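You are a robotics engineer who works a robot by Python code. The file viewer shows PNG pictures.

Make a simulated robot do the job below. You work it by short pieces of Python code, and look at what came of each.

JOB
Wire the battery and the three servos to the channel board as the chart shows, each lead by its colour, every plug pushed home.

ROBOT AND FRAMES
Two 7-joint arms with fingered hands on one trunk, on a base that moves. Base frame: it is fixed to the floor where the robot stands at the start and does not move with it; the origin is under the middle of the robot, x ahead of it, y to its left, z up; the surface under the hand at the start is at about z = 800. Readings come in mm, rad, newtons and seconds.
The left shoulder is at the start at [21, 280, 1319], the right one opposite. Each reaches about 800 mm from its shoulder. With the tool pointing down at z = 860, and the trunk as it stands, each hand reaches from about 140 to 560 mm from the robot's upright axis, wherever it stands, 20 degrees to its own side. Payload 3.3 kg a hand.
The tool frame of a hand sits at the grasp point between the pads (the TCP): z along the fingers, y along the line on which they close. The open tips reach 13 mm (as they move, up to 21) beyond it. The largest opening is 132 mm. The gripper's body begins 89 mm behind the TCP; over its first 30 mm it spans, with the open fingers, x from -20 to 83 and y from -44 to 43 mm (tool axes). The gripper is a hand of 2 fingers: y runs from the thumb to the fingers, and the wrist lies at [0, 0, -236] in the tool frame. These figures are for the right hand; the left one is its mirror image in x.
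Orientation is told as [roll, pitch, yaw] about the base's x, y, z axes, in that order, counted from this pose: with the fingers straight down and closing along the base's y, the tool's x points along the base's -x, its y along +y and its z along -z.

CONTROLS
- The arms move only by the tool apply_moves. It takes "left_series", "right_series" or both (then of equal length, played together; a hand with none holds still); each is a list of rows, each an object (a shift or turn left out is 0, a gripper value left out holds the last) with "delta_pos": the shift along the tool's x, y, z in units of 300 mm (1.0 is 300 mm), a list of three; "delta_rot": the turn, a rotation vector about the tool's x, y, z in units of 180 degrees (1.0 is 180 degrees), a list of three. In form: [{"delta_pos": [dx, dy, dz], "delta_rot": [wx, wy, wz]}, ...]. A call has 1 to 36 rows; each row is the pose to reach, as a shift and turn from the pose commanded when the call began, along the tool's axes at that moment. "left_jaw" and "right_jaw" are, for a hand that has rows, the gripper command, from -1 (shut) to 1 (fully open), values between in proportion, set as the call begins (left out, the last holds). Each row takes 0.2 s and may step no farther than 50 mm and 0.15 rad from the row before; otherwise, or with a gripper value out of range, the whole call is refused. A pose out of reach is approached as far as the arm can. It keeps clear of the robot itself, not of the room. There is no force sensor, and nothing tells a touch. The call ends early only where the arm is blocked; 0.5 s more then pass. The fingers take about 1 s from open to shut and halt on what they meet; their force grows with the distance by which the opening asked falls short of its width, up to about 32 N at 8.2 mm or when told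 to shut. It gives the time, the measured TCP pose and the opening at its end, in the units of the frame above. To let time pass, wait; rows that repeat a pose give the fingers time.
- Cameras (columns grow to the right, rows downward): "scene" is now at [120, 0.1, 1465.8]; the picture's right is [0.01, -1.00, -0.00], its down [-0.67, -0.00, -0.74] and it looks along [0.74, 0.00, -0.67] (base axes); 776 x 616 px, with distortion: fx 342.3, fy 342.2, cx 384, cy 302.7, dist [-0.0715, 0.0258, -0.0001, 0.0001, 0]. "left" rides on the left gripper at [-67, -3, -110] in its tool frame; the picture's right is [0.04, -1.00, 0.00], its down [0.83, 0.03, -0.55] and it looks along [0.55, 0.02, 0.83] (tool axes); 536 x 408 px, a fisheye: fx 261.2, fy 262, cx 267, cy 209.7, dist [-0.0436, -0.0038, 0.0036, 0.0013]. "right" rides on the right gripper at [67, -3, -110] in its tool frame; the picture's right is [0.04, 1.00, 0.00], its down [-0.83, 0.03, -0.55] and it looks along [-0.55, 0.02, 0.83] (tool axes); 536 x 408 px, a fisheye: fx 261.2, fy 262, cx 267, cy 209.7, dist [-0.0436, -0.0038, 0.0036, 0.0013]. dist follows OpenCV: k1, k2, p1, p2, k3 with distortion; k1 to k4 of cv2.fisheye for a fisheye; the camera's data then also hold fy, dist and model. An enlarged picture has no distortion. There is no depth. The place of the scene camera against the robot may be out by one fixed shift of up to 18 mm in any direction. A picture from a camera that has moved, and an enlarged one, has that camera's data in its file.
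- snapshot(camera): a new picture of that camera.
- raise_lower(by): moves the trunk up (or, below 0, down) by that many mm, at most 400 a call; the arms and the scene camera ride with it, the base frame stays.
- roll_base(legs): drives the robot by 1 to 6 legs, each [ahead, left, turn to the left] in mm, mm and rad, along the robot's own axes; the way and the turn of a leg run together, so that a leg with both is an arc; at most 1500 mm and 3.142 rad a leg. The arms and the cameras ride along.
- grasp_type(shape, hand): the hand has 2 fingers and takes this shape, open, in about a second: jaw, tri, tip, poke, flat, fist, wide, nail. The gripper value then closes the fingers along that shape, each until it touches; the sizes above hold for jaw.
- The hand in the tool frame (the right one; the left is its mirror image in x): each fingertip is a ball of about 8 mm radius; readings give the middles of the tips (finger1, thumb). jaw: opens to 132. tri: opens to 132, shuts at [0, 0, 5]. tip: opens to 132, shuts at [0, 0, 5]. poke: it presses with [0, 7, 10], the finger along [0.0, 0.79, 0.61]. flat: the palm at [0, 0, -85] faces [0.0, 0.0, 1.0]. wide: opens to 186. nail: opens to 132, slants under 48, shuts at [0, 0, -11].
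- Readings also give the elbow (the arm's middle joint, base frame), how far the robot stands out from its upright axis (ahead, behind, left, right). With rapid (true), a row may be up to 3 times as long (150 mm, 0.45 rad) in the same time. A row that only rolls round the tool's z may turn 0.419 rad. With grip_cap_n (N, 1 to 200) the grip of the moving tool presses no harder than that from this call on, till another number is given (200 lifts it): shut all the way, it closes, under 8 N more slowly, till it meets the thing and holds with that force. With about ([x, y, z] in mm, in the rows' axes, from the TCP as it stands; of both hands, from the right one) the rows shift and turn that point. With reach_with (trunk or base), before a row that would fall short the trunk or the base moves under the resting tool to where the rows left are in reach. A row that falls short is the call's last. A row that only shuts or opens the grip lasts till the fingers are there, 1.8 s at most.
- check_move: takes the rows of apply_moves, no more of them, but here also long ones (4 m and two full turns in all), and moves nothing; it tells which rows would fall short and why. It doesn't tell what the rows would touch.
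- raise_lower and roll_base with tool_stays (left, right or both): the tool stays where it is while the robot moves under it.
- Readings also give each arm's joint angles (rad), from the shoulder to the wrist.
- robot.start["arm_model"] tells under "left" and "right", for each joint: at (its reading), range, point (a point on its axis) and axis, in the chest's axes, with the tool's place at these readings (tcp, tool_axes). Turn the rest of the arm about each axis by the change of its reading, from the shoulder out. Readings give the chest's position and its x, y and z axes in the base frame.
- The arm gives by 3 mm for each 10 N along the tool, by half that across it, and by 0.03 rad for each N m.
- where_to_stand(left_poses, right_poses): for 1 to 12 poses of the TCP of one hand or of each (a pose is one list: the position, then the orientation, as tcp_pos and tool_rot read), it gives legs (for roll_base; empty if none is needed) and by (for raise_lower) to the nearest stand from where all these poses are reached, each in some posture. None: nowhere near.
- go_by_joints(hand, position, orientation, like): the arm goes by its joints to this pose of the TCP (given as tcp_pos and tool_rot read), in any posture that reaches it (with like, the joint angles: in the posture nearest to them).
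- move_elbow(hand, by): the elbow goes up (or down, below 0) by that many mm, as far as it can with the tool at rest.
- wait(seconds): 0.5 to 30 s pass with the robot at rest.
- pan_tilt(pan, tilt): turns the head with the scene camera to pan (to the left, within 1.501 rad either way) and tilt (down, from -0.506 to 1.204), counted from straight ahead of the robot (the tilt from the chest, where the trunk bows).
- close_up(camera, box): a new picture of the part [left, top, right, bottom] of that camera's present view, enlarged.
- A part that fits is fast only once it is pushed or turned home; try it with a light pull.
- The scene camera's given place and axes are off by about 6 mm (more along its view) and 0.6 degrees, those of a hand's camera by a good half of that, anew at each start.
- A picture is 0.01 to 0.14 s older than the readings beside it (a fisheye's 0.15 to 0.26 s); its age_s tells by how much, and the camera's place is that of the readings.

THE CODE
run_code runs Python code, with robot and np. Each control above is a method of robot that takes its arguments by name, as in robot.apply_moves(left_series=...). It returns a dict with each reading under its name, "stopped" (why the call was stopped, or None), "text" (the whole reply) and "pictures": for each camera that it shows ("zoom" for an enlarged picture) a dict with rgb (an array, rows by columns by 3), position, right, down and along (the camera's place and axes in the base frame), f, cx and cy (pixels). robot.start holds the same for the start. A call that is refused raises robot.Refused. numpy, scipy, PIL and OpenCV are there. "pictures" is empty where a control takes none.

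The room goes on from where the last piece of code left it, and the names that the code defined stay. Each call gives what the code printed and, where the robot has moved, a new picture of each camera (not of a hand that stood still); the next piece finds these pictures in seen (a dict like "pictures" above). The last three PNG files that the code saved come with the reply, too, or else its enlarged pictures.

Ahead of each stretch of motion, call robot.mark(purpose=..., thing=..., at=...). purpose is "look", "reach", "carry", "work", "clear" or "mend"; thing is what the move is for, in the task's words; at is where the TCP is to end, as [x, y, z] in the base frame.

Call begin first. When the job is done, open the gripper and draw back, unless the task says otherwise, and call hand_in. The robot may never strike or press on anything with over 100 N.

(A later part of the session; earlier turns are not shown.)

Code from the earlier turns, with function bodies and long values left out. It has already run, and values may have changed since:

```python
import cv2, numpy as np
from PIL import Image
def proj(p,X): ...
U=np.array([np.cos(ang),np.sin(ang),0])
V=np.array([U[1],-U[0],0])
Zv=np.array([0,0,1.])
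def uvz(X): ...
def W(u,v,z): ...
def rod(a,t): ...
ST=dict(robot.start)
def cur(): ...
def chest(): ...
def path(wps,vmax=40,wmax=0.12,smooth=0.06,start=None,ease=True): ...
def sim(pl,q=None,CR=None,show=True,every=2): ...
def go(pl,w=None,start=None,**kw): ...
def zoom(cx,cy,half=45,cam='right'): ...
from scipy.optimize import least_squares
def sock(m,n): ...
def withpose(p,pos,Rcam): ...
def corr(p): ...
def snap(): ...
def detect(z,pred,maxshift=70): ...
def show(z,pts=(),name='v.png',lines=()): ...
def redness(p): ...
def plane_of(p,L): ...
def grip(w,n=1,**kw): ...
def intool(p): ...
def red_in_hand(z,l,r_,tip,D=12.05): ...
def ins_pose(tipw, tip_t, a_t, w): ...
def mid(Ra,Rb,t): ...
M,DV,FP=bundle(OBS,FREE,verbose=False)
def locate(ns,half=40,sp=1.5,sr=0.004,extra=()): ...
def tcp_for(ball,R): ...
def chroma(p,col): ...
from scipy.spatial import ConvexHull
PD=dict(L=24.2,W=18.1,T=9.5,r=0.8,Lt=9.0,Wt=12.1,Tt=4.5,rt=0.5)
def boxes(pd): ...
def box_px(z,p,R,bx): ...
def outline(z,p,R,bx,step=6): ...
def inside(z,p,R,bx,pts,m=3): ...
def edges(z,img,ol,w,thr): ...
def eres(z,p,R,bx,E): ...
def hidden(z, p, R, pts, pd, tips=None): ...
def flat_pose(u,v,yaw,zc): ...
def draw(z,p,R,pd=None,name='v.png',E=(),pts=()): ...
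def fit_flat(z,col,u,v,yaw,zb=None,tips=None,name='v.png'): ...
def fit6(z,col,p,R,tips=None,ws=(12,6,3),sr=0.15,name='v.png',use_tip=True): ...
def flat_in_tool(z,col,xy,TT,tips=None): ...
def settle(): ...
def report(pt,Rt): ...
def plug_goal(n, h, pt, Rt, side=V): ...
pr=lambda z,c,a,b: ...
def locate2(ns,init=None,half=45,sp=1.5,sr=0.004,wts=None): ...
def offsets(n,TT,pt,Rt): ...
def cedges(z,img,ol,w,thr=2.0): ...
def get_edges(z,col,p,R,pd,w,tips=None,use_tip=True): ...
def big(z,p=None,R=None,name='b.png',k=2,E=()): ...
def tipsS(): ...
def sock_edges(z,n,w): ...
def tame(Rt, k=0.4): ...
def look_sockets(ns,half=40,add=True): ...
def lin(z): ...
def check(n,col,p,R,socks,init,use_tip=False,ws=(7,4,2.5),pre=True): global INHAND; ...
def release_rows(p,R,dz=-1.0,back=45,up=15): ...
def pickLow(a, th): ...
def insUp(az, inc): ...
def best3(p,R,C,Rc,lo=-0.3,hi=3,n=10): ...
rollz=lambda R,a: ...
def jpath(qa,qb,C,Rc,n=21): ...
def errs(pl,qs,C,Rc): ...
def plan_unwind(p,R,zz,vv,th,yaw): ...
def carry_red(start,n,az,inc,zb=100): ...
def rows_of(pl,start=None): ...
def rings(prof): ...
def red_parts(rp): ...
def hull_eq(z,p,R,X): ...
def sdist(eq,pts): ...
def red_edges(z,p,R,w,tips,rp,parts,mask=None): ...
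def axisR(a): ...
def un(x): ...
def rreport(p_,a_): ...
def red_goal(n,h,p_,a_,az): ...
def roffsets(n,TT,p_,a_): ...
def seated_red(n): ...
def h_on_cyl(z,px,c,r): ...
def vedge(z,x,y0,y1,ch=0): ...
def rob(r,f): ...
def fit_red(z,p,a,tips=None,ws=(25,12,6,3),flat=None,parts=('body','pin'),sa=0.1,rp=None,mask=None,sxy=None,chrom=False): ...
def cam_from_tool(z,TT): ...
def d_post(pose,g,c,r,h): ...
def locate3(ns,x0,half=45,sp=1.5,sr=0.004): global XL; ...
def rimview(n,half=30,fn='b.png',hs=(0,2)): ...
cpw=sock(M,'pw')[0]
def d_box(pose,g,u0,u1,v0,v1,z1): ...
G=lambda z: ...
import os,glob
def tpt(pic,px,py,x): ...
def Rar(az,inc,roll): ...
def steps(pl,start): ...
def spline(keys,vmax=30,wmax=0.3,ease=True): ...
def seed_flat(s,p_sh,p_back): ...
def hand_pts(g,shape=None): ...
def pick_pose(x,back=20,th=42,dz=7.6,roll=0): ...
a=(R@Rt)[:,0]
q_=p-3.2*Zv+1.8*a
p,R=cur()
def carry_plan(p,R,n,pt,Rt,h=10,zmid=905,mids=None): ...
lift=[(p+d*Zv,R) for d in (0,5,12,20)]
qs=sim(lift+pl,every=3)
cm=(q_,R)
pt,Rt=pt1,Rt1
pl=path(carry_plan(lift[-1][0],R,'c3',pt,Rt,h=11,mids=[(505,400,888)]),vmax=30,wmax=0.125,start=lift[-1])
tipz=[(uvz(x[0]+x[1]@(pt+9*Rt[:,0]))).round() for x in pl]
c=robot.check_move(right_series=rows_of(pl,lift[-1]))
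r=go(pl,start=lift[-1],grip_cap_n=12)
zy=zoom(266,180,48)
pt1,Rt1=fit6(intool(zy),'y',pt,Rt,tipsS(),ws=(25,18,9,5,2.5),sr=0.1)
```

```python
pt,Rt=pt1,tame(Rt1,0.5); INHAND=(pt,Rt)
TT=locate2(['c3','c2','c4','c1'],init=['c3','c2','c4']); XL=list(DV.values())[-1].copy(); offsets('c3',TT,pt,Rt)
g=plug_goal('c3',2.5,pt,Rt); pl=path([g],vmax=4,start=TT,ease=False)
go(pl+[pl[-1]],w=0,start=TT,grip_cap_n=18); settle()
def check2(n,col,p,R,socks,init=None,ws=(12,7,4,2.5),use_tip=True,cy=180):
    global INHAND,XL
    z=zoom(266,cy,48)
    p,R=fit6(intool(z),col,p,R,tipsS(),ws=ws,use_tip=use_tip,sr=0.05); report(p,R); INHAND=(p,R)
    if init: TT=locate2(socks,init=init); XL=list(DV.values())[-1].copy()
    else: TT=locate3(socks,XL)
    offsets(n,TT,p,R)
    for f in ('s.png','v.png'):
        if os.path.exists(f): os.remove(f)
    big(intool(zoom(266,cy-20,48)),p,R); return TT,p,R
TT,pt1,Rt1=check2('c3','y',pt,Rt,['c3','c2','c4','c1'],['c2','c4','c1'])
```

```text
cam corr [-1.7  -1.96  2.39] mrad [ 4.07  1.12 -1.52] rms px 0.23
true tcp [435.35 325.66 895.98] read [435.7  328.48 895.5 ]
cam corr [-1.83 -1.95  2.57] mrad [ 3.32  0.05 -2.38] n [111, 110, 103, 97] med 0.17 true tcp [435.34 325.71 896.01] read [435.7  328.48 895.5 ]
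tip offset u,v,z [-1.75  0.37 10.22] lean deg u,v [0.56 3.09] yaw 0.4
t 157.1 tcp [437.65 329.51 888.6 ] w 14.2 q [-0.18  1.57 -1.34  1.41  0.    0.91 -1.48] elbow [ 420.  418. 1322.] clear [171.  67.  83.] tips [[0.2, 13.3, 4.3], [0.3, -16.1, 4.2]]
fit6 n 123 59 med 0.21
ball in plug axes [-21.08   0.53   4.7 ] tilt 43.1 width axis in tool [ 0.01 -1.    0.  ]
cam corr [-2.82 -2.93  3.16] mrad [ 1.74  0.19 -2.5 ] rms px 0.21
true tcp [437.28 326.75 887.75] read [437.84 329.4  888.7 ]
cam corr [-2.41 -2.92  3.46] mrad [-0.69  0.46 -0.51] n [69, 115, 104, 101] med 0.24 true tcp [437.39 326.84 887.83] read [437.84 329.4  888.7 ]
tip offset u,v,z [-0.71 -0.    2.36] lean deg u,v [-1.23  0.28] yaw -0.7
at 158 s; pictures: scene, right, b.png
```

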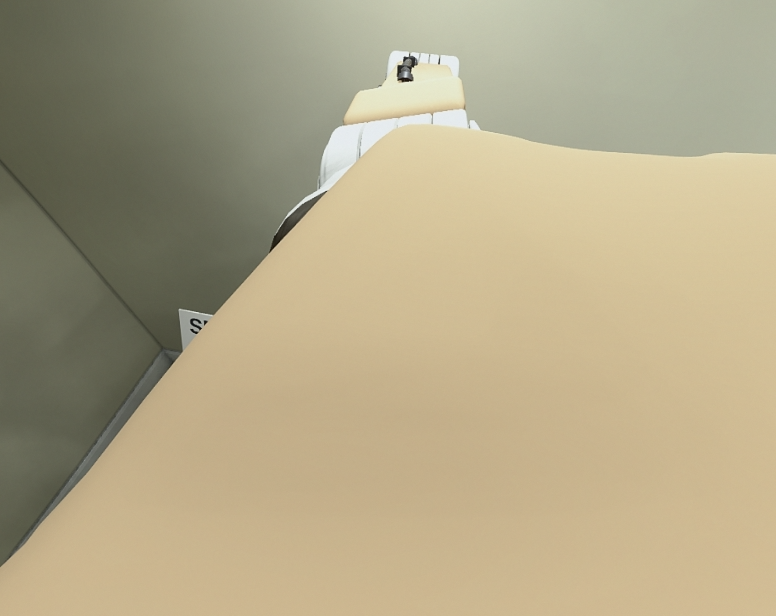

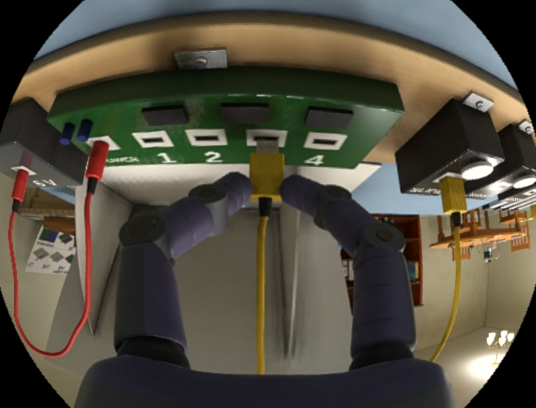

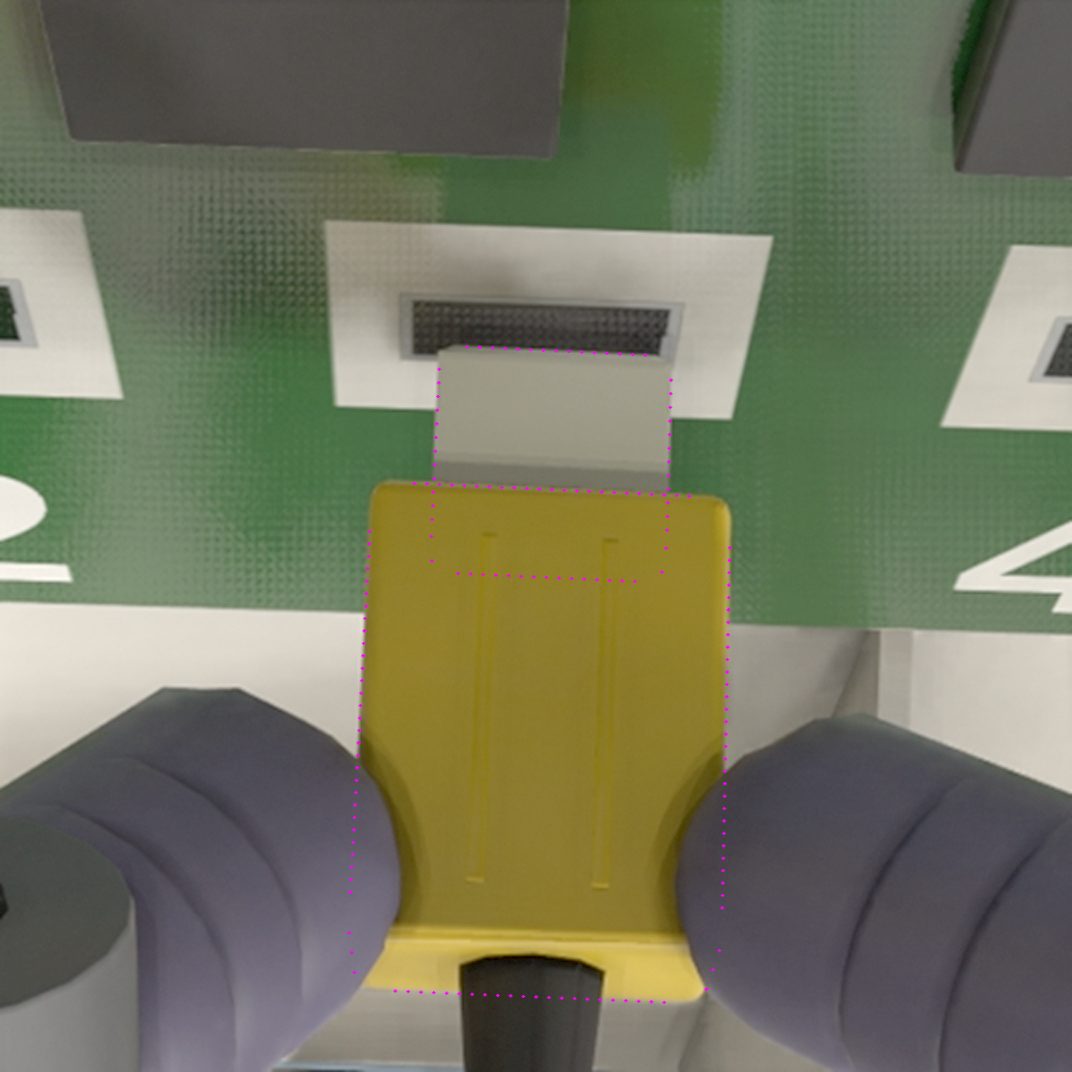

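```python
pt,Rt=pt1,tame(Rt1,0.5)
p,R=TT; p1=p+0.75*U
pl=[(p1-0.8*Zv,R),(p1-2.2*Zv,R),(p1-4.2*Zv,R),(p1-6.5*Zv,R),(p1-8.5*Zv,R)]
robot.mark(purpose='work',thing='push the yellow plug home in channel 3',at=[float(x) for x in p1-11.5*Zv])
go(pl,start=TT); settle()
TT,pt1,Rt1=check2('c3','y',pt,Rt,['c3','c2','c4','c1'],['c2','c4','c1'],use_tip=False)
```

```text
t 159.1 tcp [439.59 329.82 880.6 ] w 15.2 q [-0.17  1.54 -1.33  1.38 -0.03  0.92 -1.49] elbow [ 420.  416. 1316.] clear [170.  68.  76.] tips [[0.2, 13.3, 4.3], [0.3, -16.1, 4.2]]
fit6 n 114 0 med 0.18
ball in plug axes [-20.78   1.07   4.95] tilt 43.6 width axis in tool [ 0.02 -1.    0.  ]
cam corr [-1.97 -2.38  2.42] mrad [ 2.01  0.32 -1.51] rms px 0.15
true tcp [438.66 327.41 880.68] read [439.54 330.27 880.4 ]
cam corr [-1.85 -2.37  2.75] mrad [-0.1  -0.65 -0.87] n [31, 115, 112, 101] med 0.28 true tcp [438.68 327.5  880.73] read [439.54 330.27 880.4 ]
tip offset u,v,z [ 0.1   0.73 -4.38] lean deg u,v [-1.7   0.77] yaw -0.3
at 160 s; pictures: scene, right, b.png
```

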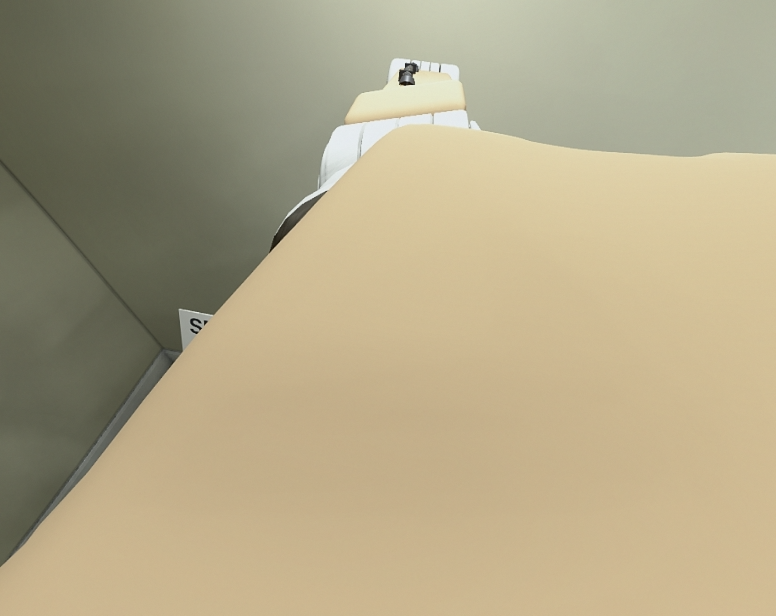

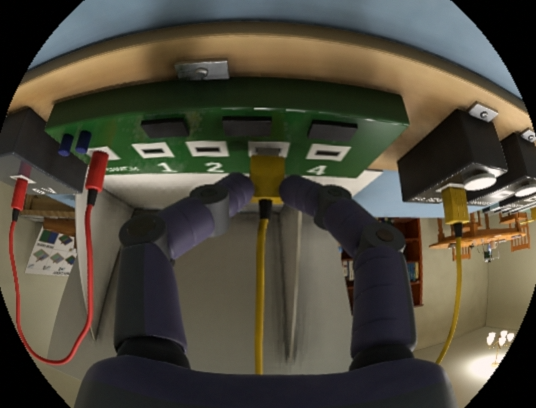

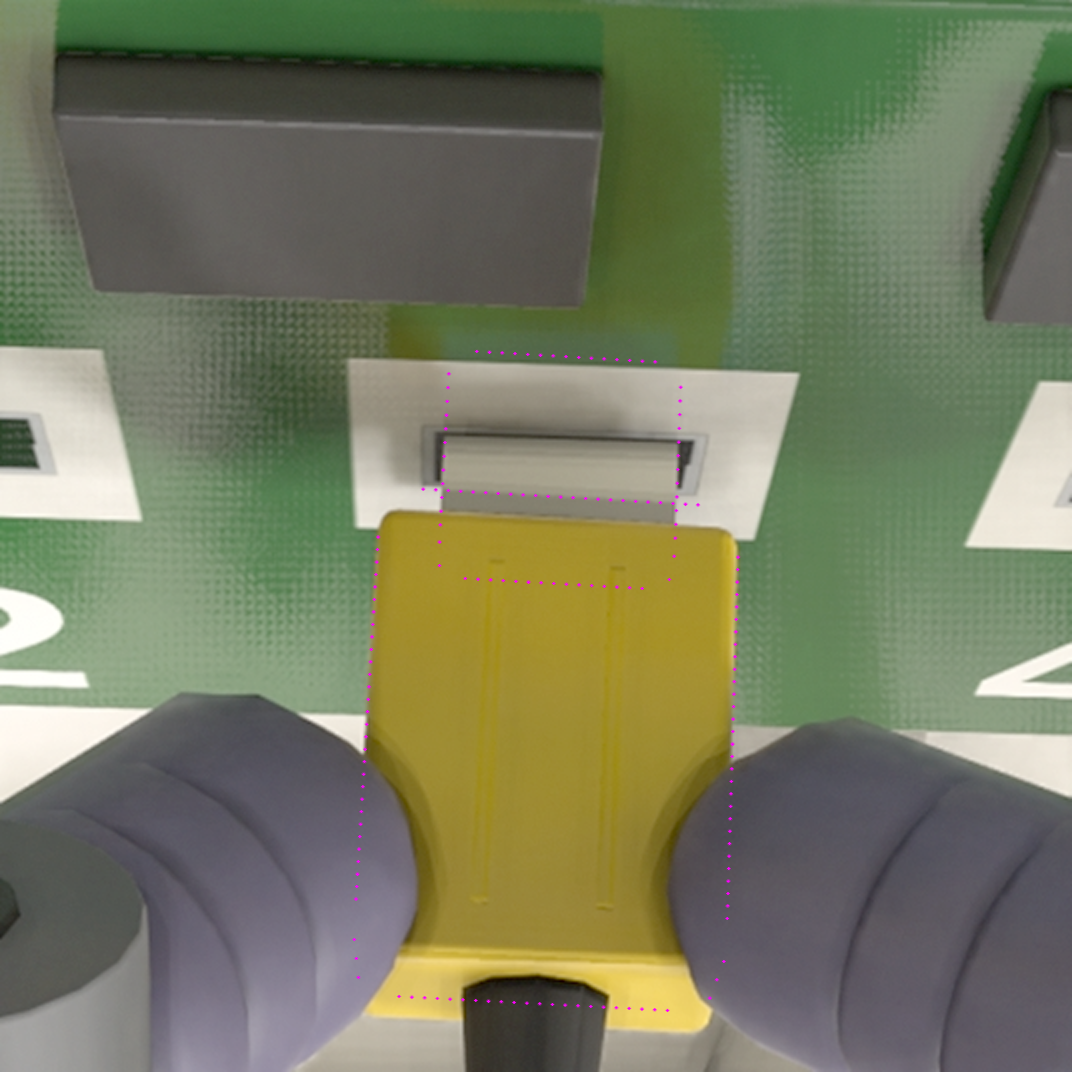

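```python
p,R=TT; p1=p-0.3*U
pl=[(p1-2*Zv,R),(p1-4.2*Zv,R),(p1-6.2*Zv,R),(p1-8*Zv,R)]
go(pl,start=TT); settle()
pt2=pt1-1.3*Rt1[:,0]
TT,pt2,Rt2=check2('c3','y',pt2,Rt1,['c3','c2','c4','c1'],['c2','c4','c1'],use_tip=False,ws=(20,10,5,2.5))
```

```text
t 160.6 tcp [438.98 329.66 876.1 ] w 15.4 q [-0.16  1.52 -1.33  1.34 -0.05  0.93 -1.51] elbow [ 423.  418. 1308.] clear [167.  66.  69.] tips [[-0.1, 12.8, 4.1], [0.3, -16.1, 4.2]]
fit6 n 113 0 med 0.19
ball in plug axes [-18.27   0.89   6.39] tilt 50.3 width axis in tool [-0.01 -1.    0.04]
cam corr [-3.19 -3.68  2.31] mrad [ 1.06  2.46 -1.8 ] rms px 0.23
true tcp [438.49 327.07 874.52] read [439.04 329.58 876.1 ]
cam corr [-3.08 -3.61  2.62] mrad [-0.99  1.73 -1.31] n [29, 118, 112, 104] med 0.35 true tcp [438.53 327.22 874.58] read [439.04 329.58 876.1 ]
tip offset u,v,z [-0.12  2.08 -8.51] lean deg u,v [-1.68  7.11] yaw -2.8
at 161 s; pictures: scene, right, b.png
```

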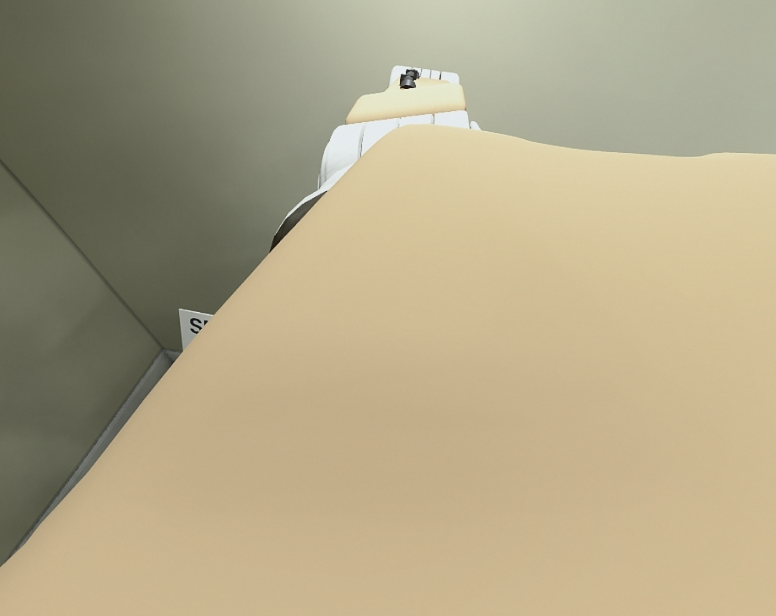

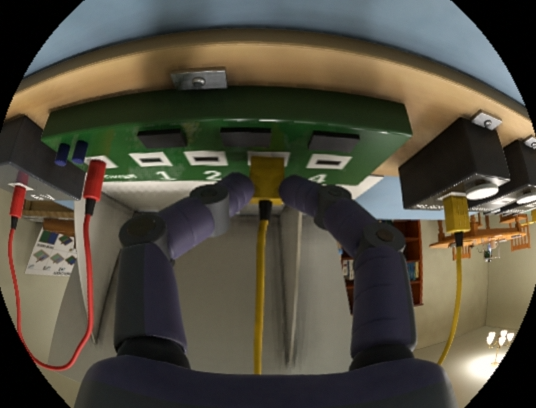

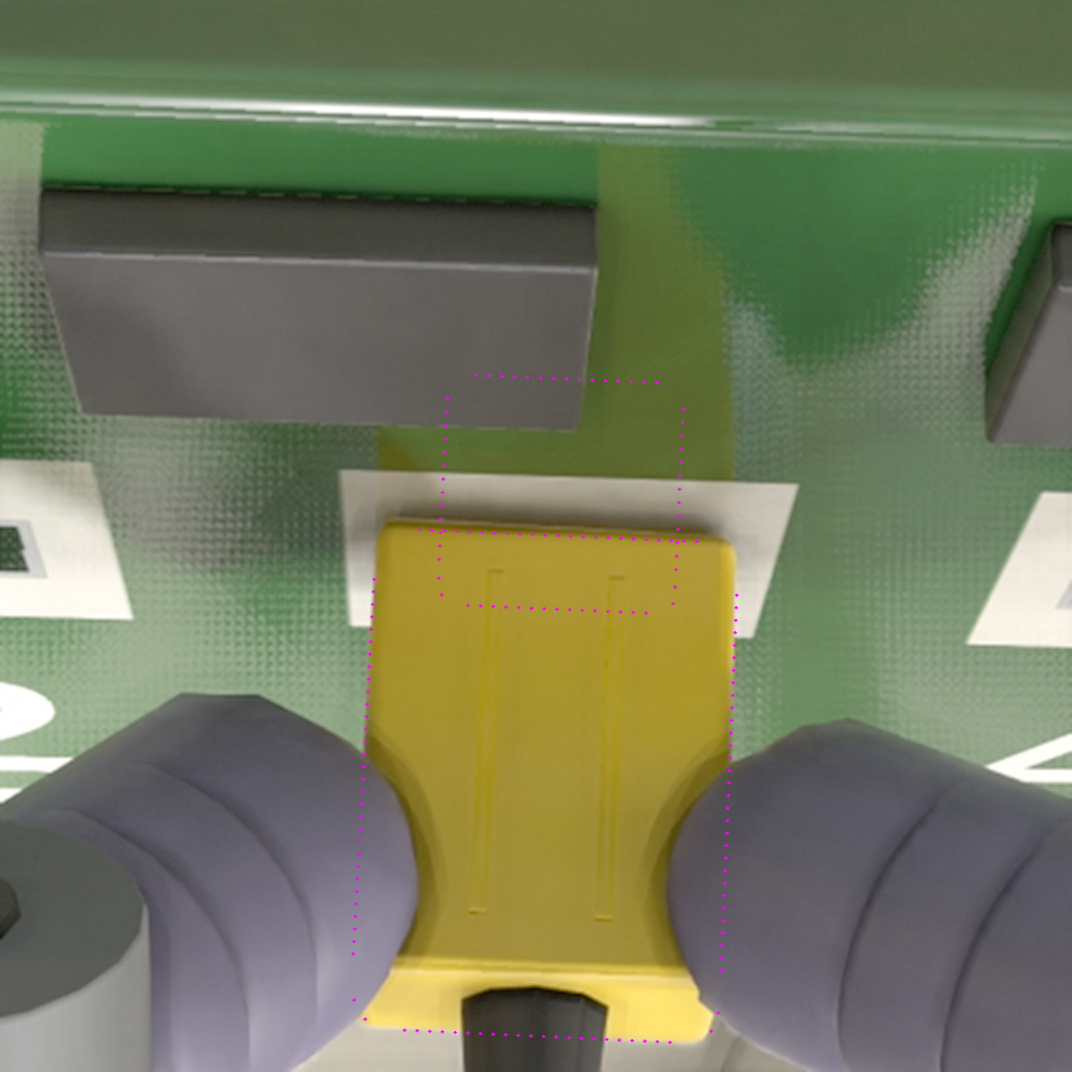

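```python
def seated(n,h=0):
    c,_,e1,e2=sock(M,n); t=e2*np.sign(e2@V); return c+h*Zv,np.stack([-Zv,np.cross(t,-Zv),t],1)
def flatview(n,half=26,hs=(0,1.5),dy=8):
    c=sock(M,n)[0]; px=proj(corr(snap()),c)[0]; z=corr(zoom(px[0],px[1]+dy,half))
    im=cv2.resize(G(z),None,fx=1.5,fy=1.5,interpolation=cv2.INTER_CUBIC)
    for h,col in zip(hs,((255,0,255),(0,255,255))):
        for o in outline(z,*seated(n,h),boxes(PD)['body'],4):
            x=np.array(o[2]); cv2.circle(im,tuple((((x+0.5)*1.5-0.5)*16).round().astype(int)),20,col,-1,cv2.LINE_AA,4)
    return im
ia=flatview('c3')
p,R=TT
go([(p-2*Zv,R),(p-2*Zv,R)],start=TT); settle()
TT=locate2(['c3','c2','c4','c1'],init=['c2','c4','c1']); os.remove('s.png')
ib=flatview('c3'); Image.fromarray(np.hstack([ia,ib])).save('b.png')
```

```text
t 161.5 tcp [438.62 329.67 874.1 ] w 15.7 q [-0.16  1.51 -1.33  1.33 -0.06  0.94 -1.51] elbow [ 420.  415. 1306.] clear [166.  66.  68.] tips [[-0.1, 12.8, 4.1], [-0.5, -15.5, 3.8]]
cam corr [-2.66 -2.51  2.39] mrad [ 0.74  1.58 -0.92] rms px 0.21
true tcp [438.26 327.36 873.7 ] read [438.57 329.75 874.  ]
cam corr [-2.63 -2.52  2.73] mrad [-1.16 -0.16 -0.67] n [29, 117, 113, 104] med 0.38 true tcp [438.27 327.45 873.72] read [438.57 329.75 874.  ]
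at 162 s; pictures: scene, b.png
```

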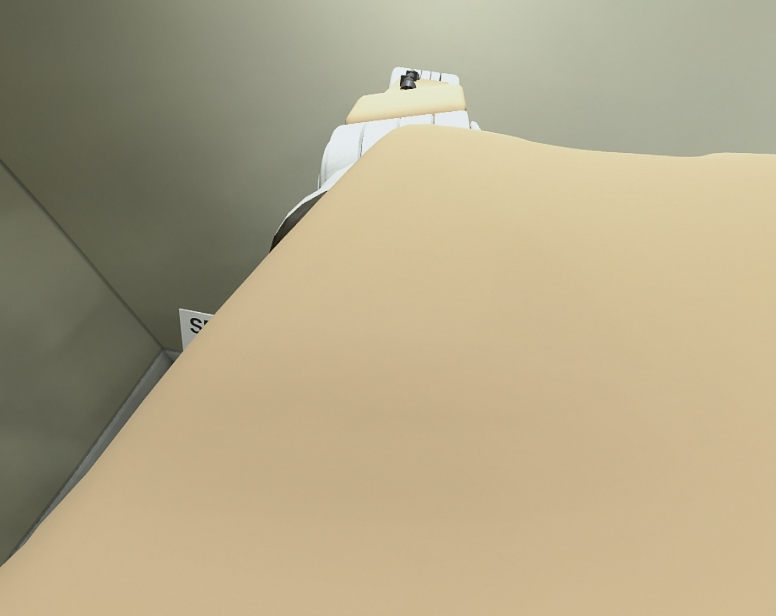

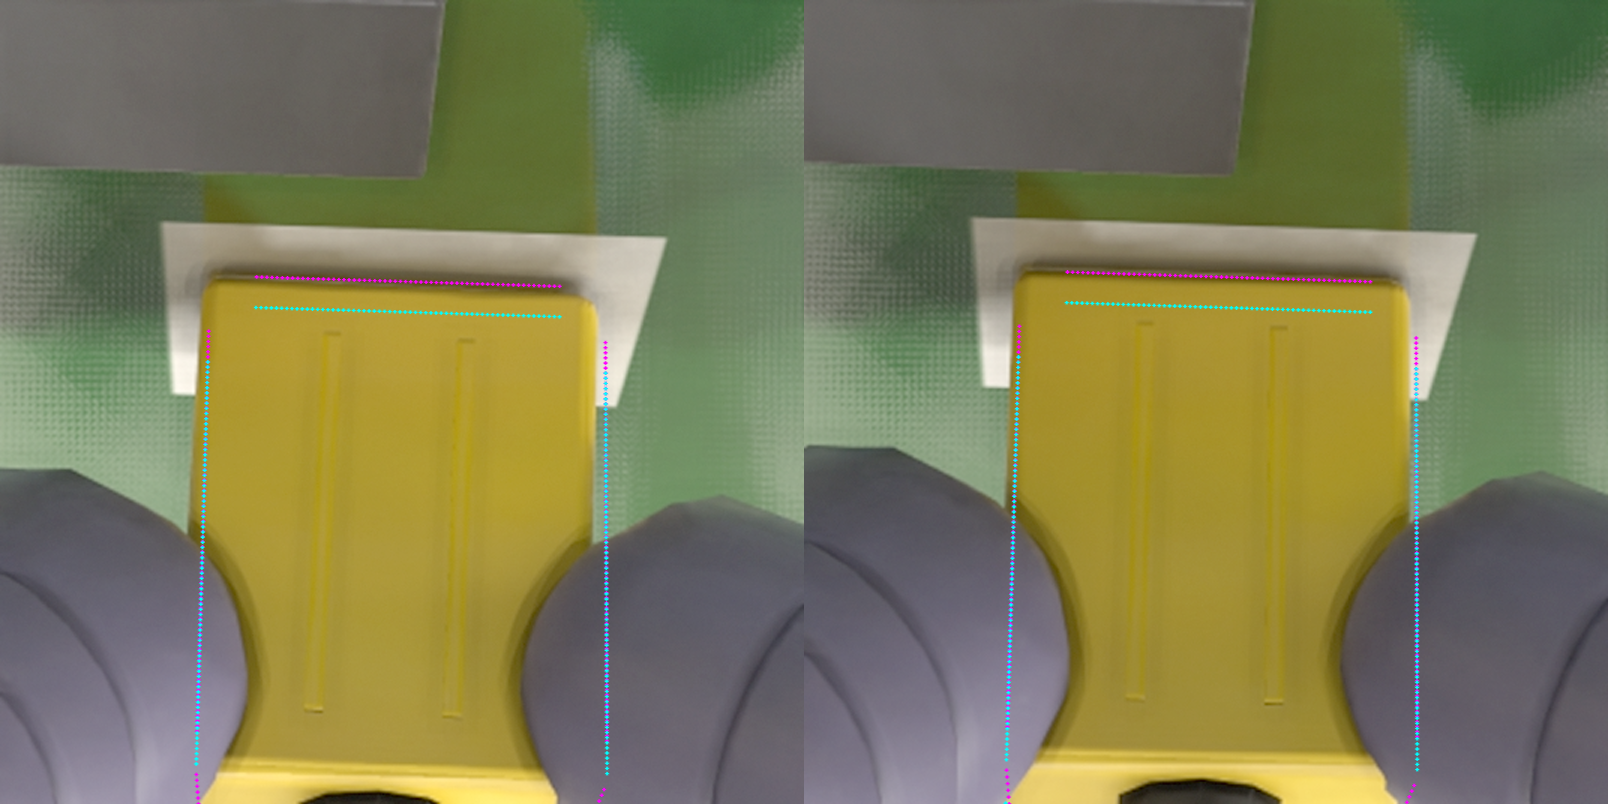

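```python
p,R=TT
robot.mark(purpose='work',thing='light pull on the yellow plug in channel 3',at=[float(x) for x in p+2*Zv])
go([(p+3*Zv,R),(p+5.8*Zv,R)],start=TT); settle()
TT=locate2(['c3','c2','c4','c1'],init=['c2','c4','c1']); os.remove('s.png')
ic=flatview('c3'); Image.fromarray(np.hstack([ib,ic])).save('b.png')
TH=zoom(205,205,70); TTH=TT; FH=zoom(330,205,70)
Image.fromarray(np.hstack([cv2.resize(G(x),None,fx=1.5,fy=1.5,interpolation=cv2.INTER_CUBIC) for x in (TH,FH)])).save('v.png')
```

```text
t 162.7 tcp [438.7  329.36 875.8 ] w 15.4 q [-0.17  1.52 -1.33  1.35 -0.04  0.93 -1.5 ] elbow [ 421.  415. 1310.] clear [169.  67.  71.] tips [[-0.1, 12.8, 4.1], [0.0, -15.0, 4.7]]
cam corr [-1.69 -2.79  1.89] mrad [ 0.6   1.21 -1.01] rms px 0.2
true tcp [438.24 326.7  875.15] read [438.48 329.34 876.1 ]
cam corr [-1.62 -2.82  2.08] mrad [-0.45 -0.03 -0.43] n [29, 118, 112, 103] med 0.3 true tcp [438.26 326.73 875.14] read [438.48 329.34 876.1 ]
at 163 s; pictures: scene, b.png, v.png
```

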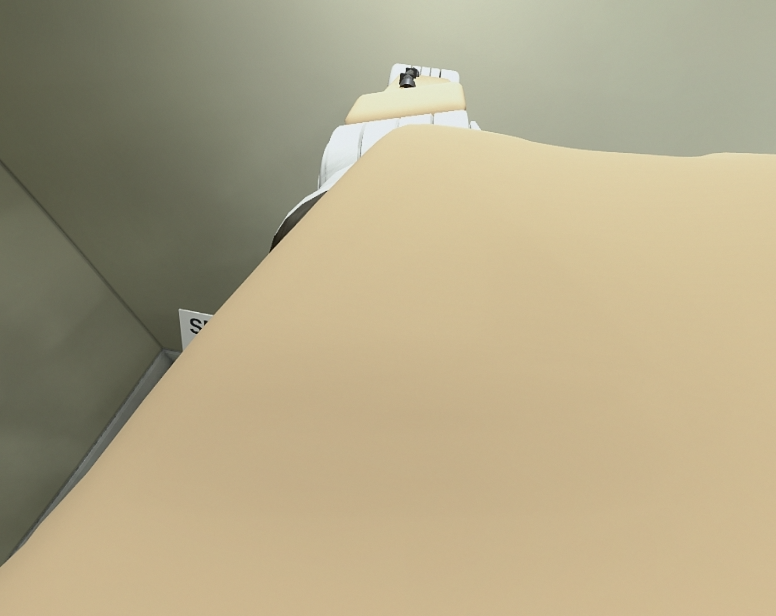

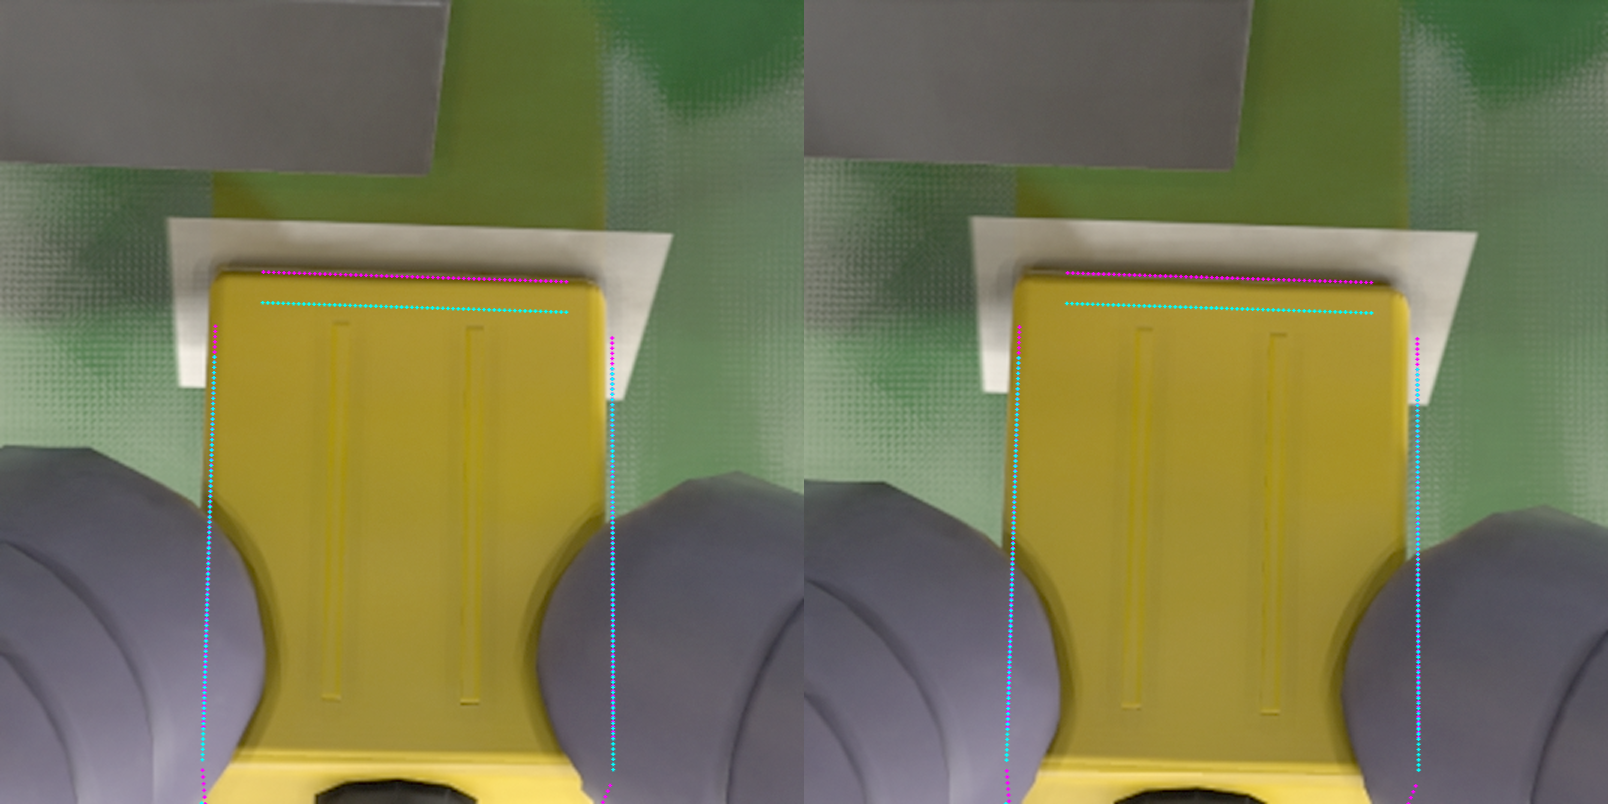

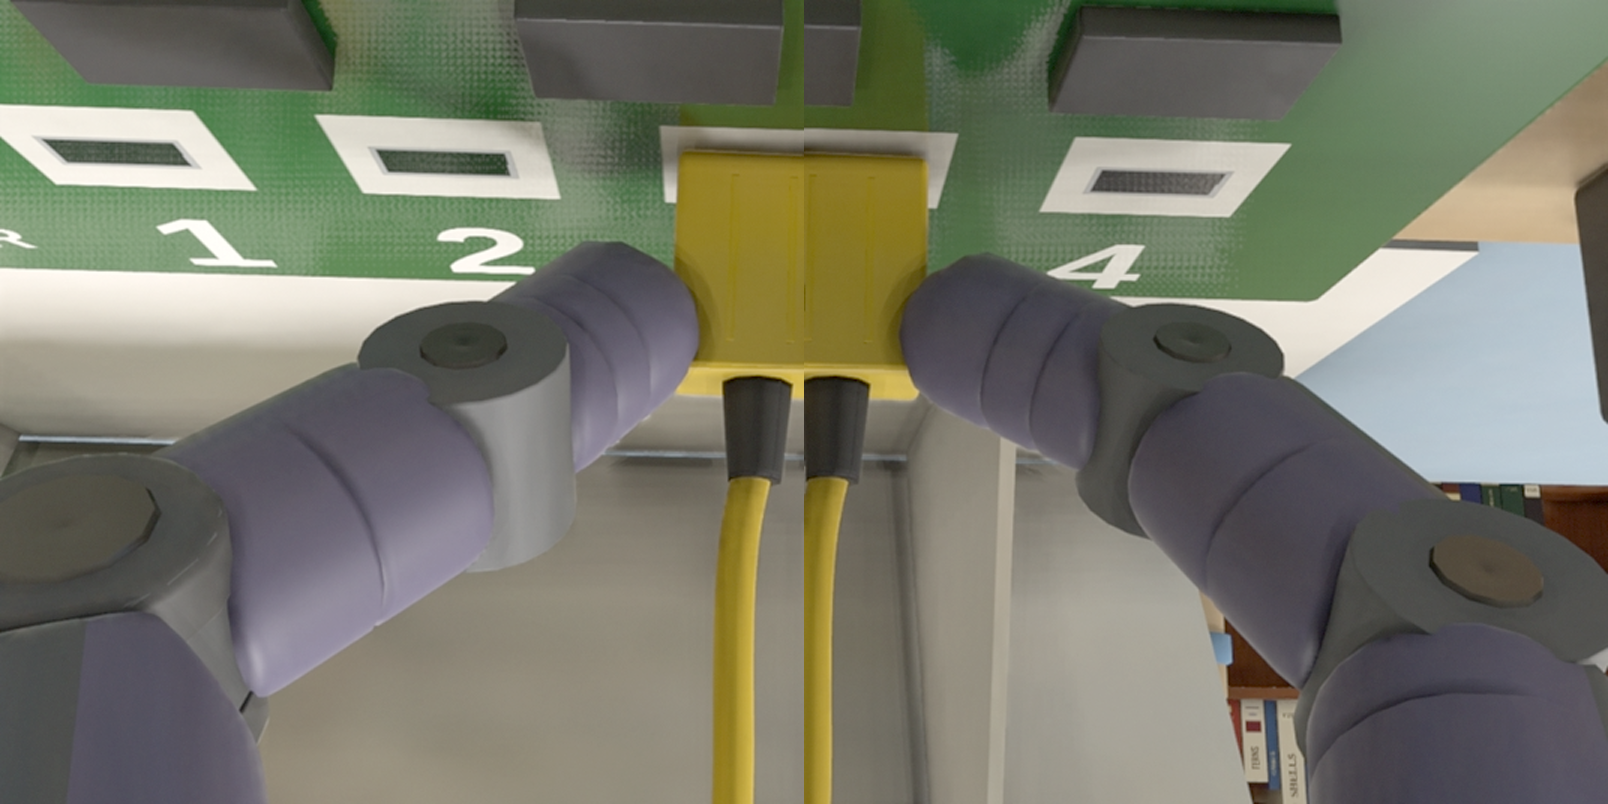

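```python
zt=intool(TH); t=np.linspace(0,2*np.pi,72)
def circ(x,y,z,r): return np.stack([np.full_like(t,x),y+r*np.cos(t),z+r*np.sin(t)],1)
def f(x):
    y,z,h,r=x; A=proj(zt,circ(h,y,z,r))*1.5; B=proj(zt,circ(-h,y,z,r))*1.5
    return [A[:,0].min()-359,A[:,0].max()-568,A[:,1].min()-301,A[:,1].max()-403,B[:,1].max()-571,B[:,0].max()-577]
s_=least_squares(f,[-25,-17,10,9]); print('thumb dip',s_.x,s_.fun)
zf=intool(FH)
def f(x):
    y,z,h,r=x; A=proj(zf,circ(h,y,z,r))*1.5+[804,0]; B=proj(zf,circ(-h,y,z,r))*1.5+[804,0]
    return [A[:,0].min()-1100,A[:,0].max()-1283,A[:,1].min()-305,B[:,0].min()-1077,B[:,1].max()-538]
s2=least_squares(f,[30,-13,10,9]); print('finger dip',s2.x,s2.fun)
im=cv2.resize(G(TH),None,fx=1.5,fy=1.5)
def caps(im,z,a,b,r,col):
    for k in np.linspace(0,1,5):
        c=np.array(a)*(1-k)+np.array(b)*k; d=c-z['position']; d/=np.linalg.norm(d); e=np.cross(d,[0,1,0]); e/=np.linalg.norm(e); e2=np.cross(d,e)
        P=proj(z,c+r*(np.cos(t)[:,None]*e+np.sin(t)[:,None]*e2))*1.5; cv2.polylines(im,[P.round().astype(np.int32)],True,col,1,cv2.LINE_AA)
caps(im,zt,[0,-15.3,4.5],[0,s_.x[0],s_.x[1]],8.4,(255,255,0))
c2=sock(M,'c2'); pp,RR=seated('c2'); zz=cam_from_tool(TH,TTH)
px,_=box_px(zz,pp,RR,boxes(PD)['body']); cv2.polylines(im,[(px[ConvexHull(px).vertices]*1.5).round().astype(np.int32)],True,(0,255,255),1)
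Image.fromarray(im).save('v.png')
```

```text
thumb dip [-25.79 -15.39   8.57   8.63] [ 0.3   0.44 -0.66  0.55  0.04 -0.82]
finger dip [30.8  -9.72  7.66  8.02] [ 0.4   0.04  0.08 -0.48 -0.08]
at 163 s; pictures: v.png
```

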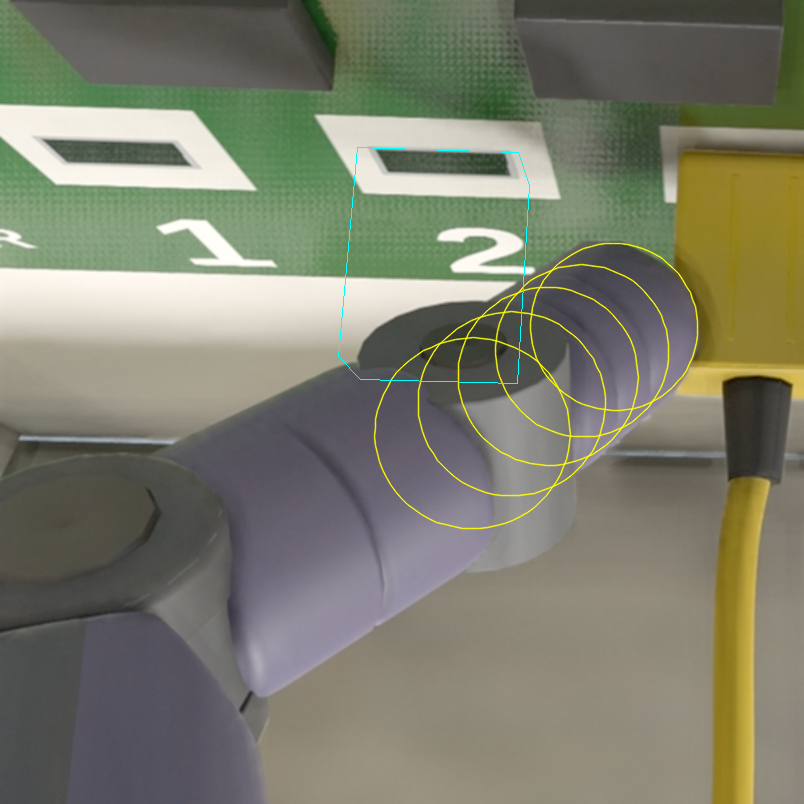

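```python
def thumb_pts(g,n=15):
    a=np.array([0,-g,4.5]); b_=np.array([0,-(g+10.5),-15.4]); c=np.array([0,-(0.75*g+31),-44])
    S=[np.r_[a*(1-k)+b_*k,8.4] for k in np.linspace(0,1,n)]+[np.r_[b_*(1-k)+c*k,9.5] for k in np.linspace(0,1,n)]
    return np.array(S)
def d_nb(pose,g,n,red=False):
    S=thumb_pts(g); X=pose[0]+S[:,:3]@pose[1].T-sock(M,n)[0]; u,v,z=X@U,X@V,X[:,2]
    if red: db=np.hypot(np.maximum(np.hypot(u,v)-6.2,0),np.maximum(z-24.2,0))
    else: db=np.sqrt(np.maximum(abs(u)-9.05,0)**2+np.maximum(abs(v)-5.03,0)**2+np.maximum(z-24.14,0)**2)
    dr=np.hypot(np.maximum(np.hypot(u,v)-3.7,0),np.maximum(z-34.5,0)); dc=np.hypot(u,v)-2
    return [round(float((d-S[:,3]).min()),1) for d in (db,dr,dc)]
p,R=TT
for dz in (-1.4,0,2,4,6,9,12):
    print(dz,'held',d_nb((p+dz*Zv,R),15.3,'c2'),'open',d_nb((p+dz*Zv,R),18.8,'c2'),'| c1 held',d_nb((p+dz*Zv+68.4*U,R),15.3,'pw',1),'open',d_nb((p+dz*Zv+68.4*U,R),20.5,'pw',1))
b=p+R@np.array([0,-1.1,4.5])-sock(M,'c3')[0]; print('ball',b@U,b@V,b[2],'tool tilt',np.degrees(np.arccos(-R[2,2])))
for dth in (-10,10,20):
    R2=rod(R[:,1],np.radians(dth))@R; bb=p+R@np.array([0,0,4.5]); p2=bb-R2@np.array([0,0,4.5])
    print(np.degrees(np.arccos(-R2[2,2])).round(),[d_nb((p2+dz*Zv,R2),15.3,'c2')[0] for dz in (-1.4,0,2,4)],[d_nb((p2+dz*Zv,R2),18.8,'c2')[0] for dz in (0,2,4)])
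```

```text
-1.4 held [-1.4, 5.1, 6.8] open [-4.1, 2.4, 4.1] | c1 held [7.4, 9.0, 10.7] open [3.1, 5.5, 7.2]
0 held [-1.3, 5.1, 6.8] open [-4.1, 2.4, 4.1] | c1 held [7.7, 9.0, 10.7] open [3.2, 5.5, 7.2]
2 held [-0.9, 5.1, 6.8] open [-4.0, 2.4, 4.1] | c1 held [8.1, 9.0, 10.7] open [3.6, 5.5, 7.2]
4 held [-0.3, 5.1, 6.8] open [-3.4, 2.4, 4.1] | c1 held [8.7, 9.3, 10.7] open [4.1, 5.5, 7.2]
6 held [0.5, 5.1, 6.8] open [-2.5, 2.4, 4.1] | c1 held [9.3, 9.7, 10.7] open [4.7, 5.5, 7.2]
9 held [2.1, 5.2, 6.8] open [-0.7, 2.4, 4.1] | c1 held [10.4, 9.9, 10.7] open [5.8, 5.6, 7.2]
12 held [3.9, 5.5, 6.8] open [1.3, 2.5, 4.1] | c1 held [11.7, 10.5, 10.7] open [7.2, 6.0, 7.2]
ball 1.0737064428738547 4.259394461156046 19.647717545764067 tool tilt 43.07428549449979
53.0 [-0.8, -0.8, -0.8, -0.3] [-3.7, -3.7, -3.4]
33.0 [-2.0, -1.7, -1.0, -0.3] [-4.6, -4.1, -3.3]
23.0 [-2.5, -1.9, -1.1, -0.2] [-4.9, -4.2, -3.2]
at 163 s; pictures: none, as the robot has not moved
```

```python
C,Rc=chest(); print(uvz(C),ST['trunk travel left (down, up)'])
xbB=np.array([276.7,526.8,np.pi,820.0])
for th in (42,46):
  g=pick_pose(xbB,18,th)
  for dzt in (0,-15,-30):
    print(th,dzt,best3(g[0],g[1],C+dzt*Zv,Rc,-1.5,1.5))
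g=plug_goal('wr',-9,pt,Rt)
for dzt in (0,-15,-30): print('wr',dzt,best3(*g,C+dzt*Zv,Rc,-2.5,0),'gr',best3(*plug_goal('gr',-9,pt,Rt),C+dzt*Zv,Rc,-2.5,0))
```

```text
[ 358.64 -148.31 1351.9 ] [-634.0, 127.0]
42 0 (0.2, array([ 0.37,  0.87, -2.37,  0.29, -0.79,  0.92, -0.05]))
42 -15 (0.35, array([ 0.43,  0.95, -2.22,  0.4 , -0.95,  0.76, -0.22]))
42 -30 (0.44, array([ 0.51,  1.06, -2.13,  0.56, -1.03,  0.6 , -0.26]))
46 0 (0.45, array([ 0.42,  1.02, -2.11,  0.51, -0.88,  0.65, -0.18]))
46 -15 (0.51, array([ 0.46,  1.12, -2.02,  0.63, -0.95,  0.53, -0.23]))
46 -30 (0.51, array([ 0.54,  1.2 , -2.06,  0.78, -0.96,  0.47, -0.21]))
wr 0 (0.42, array([-0.72,  1.27, -1.63,  1.06,  1.05,  0.85, -1.2 ])) gr (0.17, array([-0.98,  0.86, -1.23,  0.43,  1.29,  1.18, -0.95]))
wr -15 (0.4, array([-0.74,  1.32, -1.65,  1.13,  1.07,  0.84, -1.22])) gr (0.14, array([-1.01,  0.98, -1.38,  0.61,  1.32,  1.01, -0.99]))
wr -30 (0.38, array([-0.76,  1.36, -1.67,  1.19,  1.09,  0.82, -1.24])) gr (0.12, array([-1.03,  1.06, -1.45,  0.75,  1.32,  0.93, -1.06]))
at 163 s; pictures: none, as the robot has not moved
```

```python
p,R=TT; INHAND=None
rel=[(p,R),(p,R),(p-R[:,2]*3+1*V,R),(p-R[:,2]*12+5*V,R),(p-R[:,2]*22+18*V,R)]
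g=pick_pose(xbB,19,44); pre=(g[0]+24*Zv-g[1][:,2]*6,g[1])
wps=[(W(385,430,893),mid(R,g[1],0.45)),(W(315,515,872),mid(R,g[1],0.93)),pre]
pl=path(wps,vmax=34,wmax=0.13,start=rel[-1])
qs=sim(rel+pl,every=3); print(len(pl),errs(rel+pl,qs,C,Rc).max(),steps(pl,rel[-1]))
c=robot.check_move(right_series=rows_of(rel+pl+[g],TT)); print(c['text'])
assert 'every row' in c['text']
robot.mark(purpose='clear',thing='yellow plug in channel 3',at=[float(x) for x in rel[-1][0]])
go(rel,w=28,start=TT)
robot.mark(purpose='reach',thing='blue plug',at=[float(x) for x in g[0]])
p2=cur()
r=go(path(wps,vmax=34,wmax=0.13),w=32); print(r['stopped']); settle()
Image.fromarray(snap()['rgb']).resize((1072,816)).save('f.png')
zb_=zoom(266,195,55); xb=fit_flat(cam_from_tool(zb_,cur()),'b',*xbB[:3],zb=820.3)
```

```text
0 True [438. 327. 875.] [-0.15  1.51 -1.32  1.35 -0.07  0.92 -1.51] [168.  70.  69.] elb [ 418.  418. 1307.]
3 True [438. 340. 884.] [-0.16  1.53 -1.32  1.32 -0.06  0.96 -1.51] [170.  57.  77.] elb [ 418.  418. 1312.]
6 True [432. 369. 891.] [-0.19  1.58 -1.33  1.31 -0.01  0.95 -1.39] [173.  40.  94.] elb [ 419.  420. 1326.]
9 True [411. 396. 892.] [-0.21  1.69 -1.36  1.47 -0.03  0.7  -1.11] [179.  52. 121.] elb [ 425.  420. 1357.]
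12 True [389. 424. 892.] [-0.2   1.74 -1.32  1.56 -0.22  0.49 -0.87] [182.  64. 143.] elb [ 429.  419. 1372.]
15 True [365. 454. 887.] [-0.19  1.7  -1.21  1.53 -0.51  0.34 -0.65] [180.  68. 137.] elb [ 429.  420. 1360.]
18 True [339. 486. 879.] [-0.14  1.54 -1.08  1.32 -0.91  0.22 -0.52] [171.  61. 124.] elb [ 426.  418. 1318.]
21 True [313. 517. 867.] [ 0.12  1.23 -1.09  0.71 -1.3   0.06 -0.62] [135.  41. 102.] elb [ 443.  393. 1234.]
23 True [304. 527. 859.] [ 0.39  1.   -1.82  0.32 -1.2   0.5  -0.52] [97. 31. 90.] elb [ 475.  354. 1183.]
19 0.1526214010923411 (np.float64(14.727310936647108), np.float64(0.12258690488417912))
every row is in reach
right fingertips at the last pose, as now bent (base frame): [[1328.0, -164.0, 827.0], [1344.0, -188.0, 827.0]]
t 165.9 tcp [439.56 361.28 889.4 ] w 28.8 q [-0.17  1.54 -1.33  1.24 -0.04  1.05 -1.5 ] elbow [ 421.  417. 1314.] clear [170.  34.  87.] tips [[0.3, 21.2, 5.0], [-0.5, -21.7, 4.3]]
t 170.4 tcp [304.96 528.32 858.7 ] w 32.4 q [ 0.37  1.01 -1.77  0.32 -1.2   0.48 -0.55] elbow [ 476.  354. 1186.] clear [98. 28. 90.] tips [[-0.4, 23.9, 5.7], [0.1, -24.5, 3.7]]
None
flat plug [278.81 526.29] yaw 179.9 bottom 820.04 n 129 44 med 0.2
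at 171 s; pictures: scene, right, f.png, v.png
```

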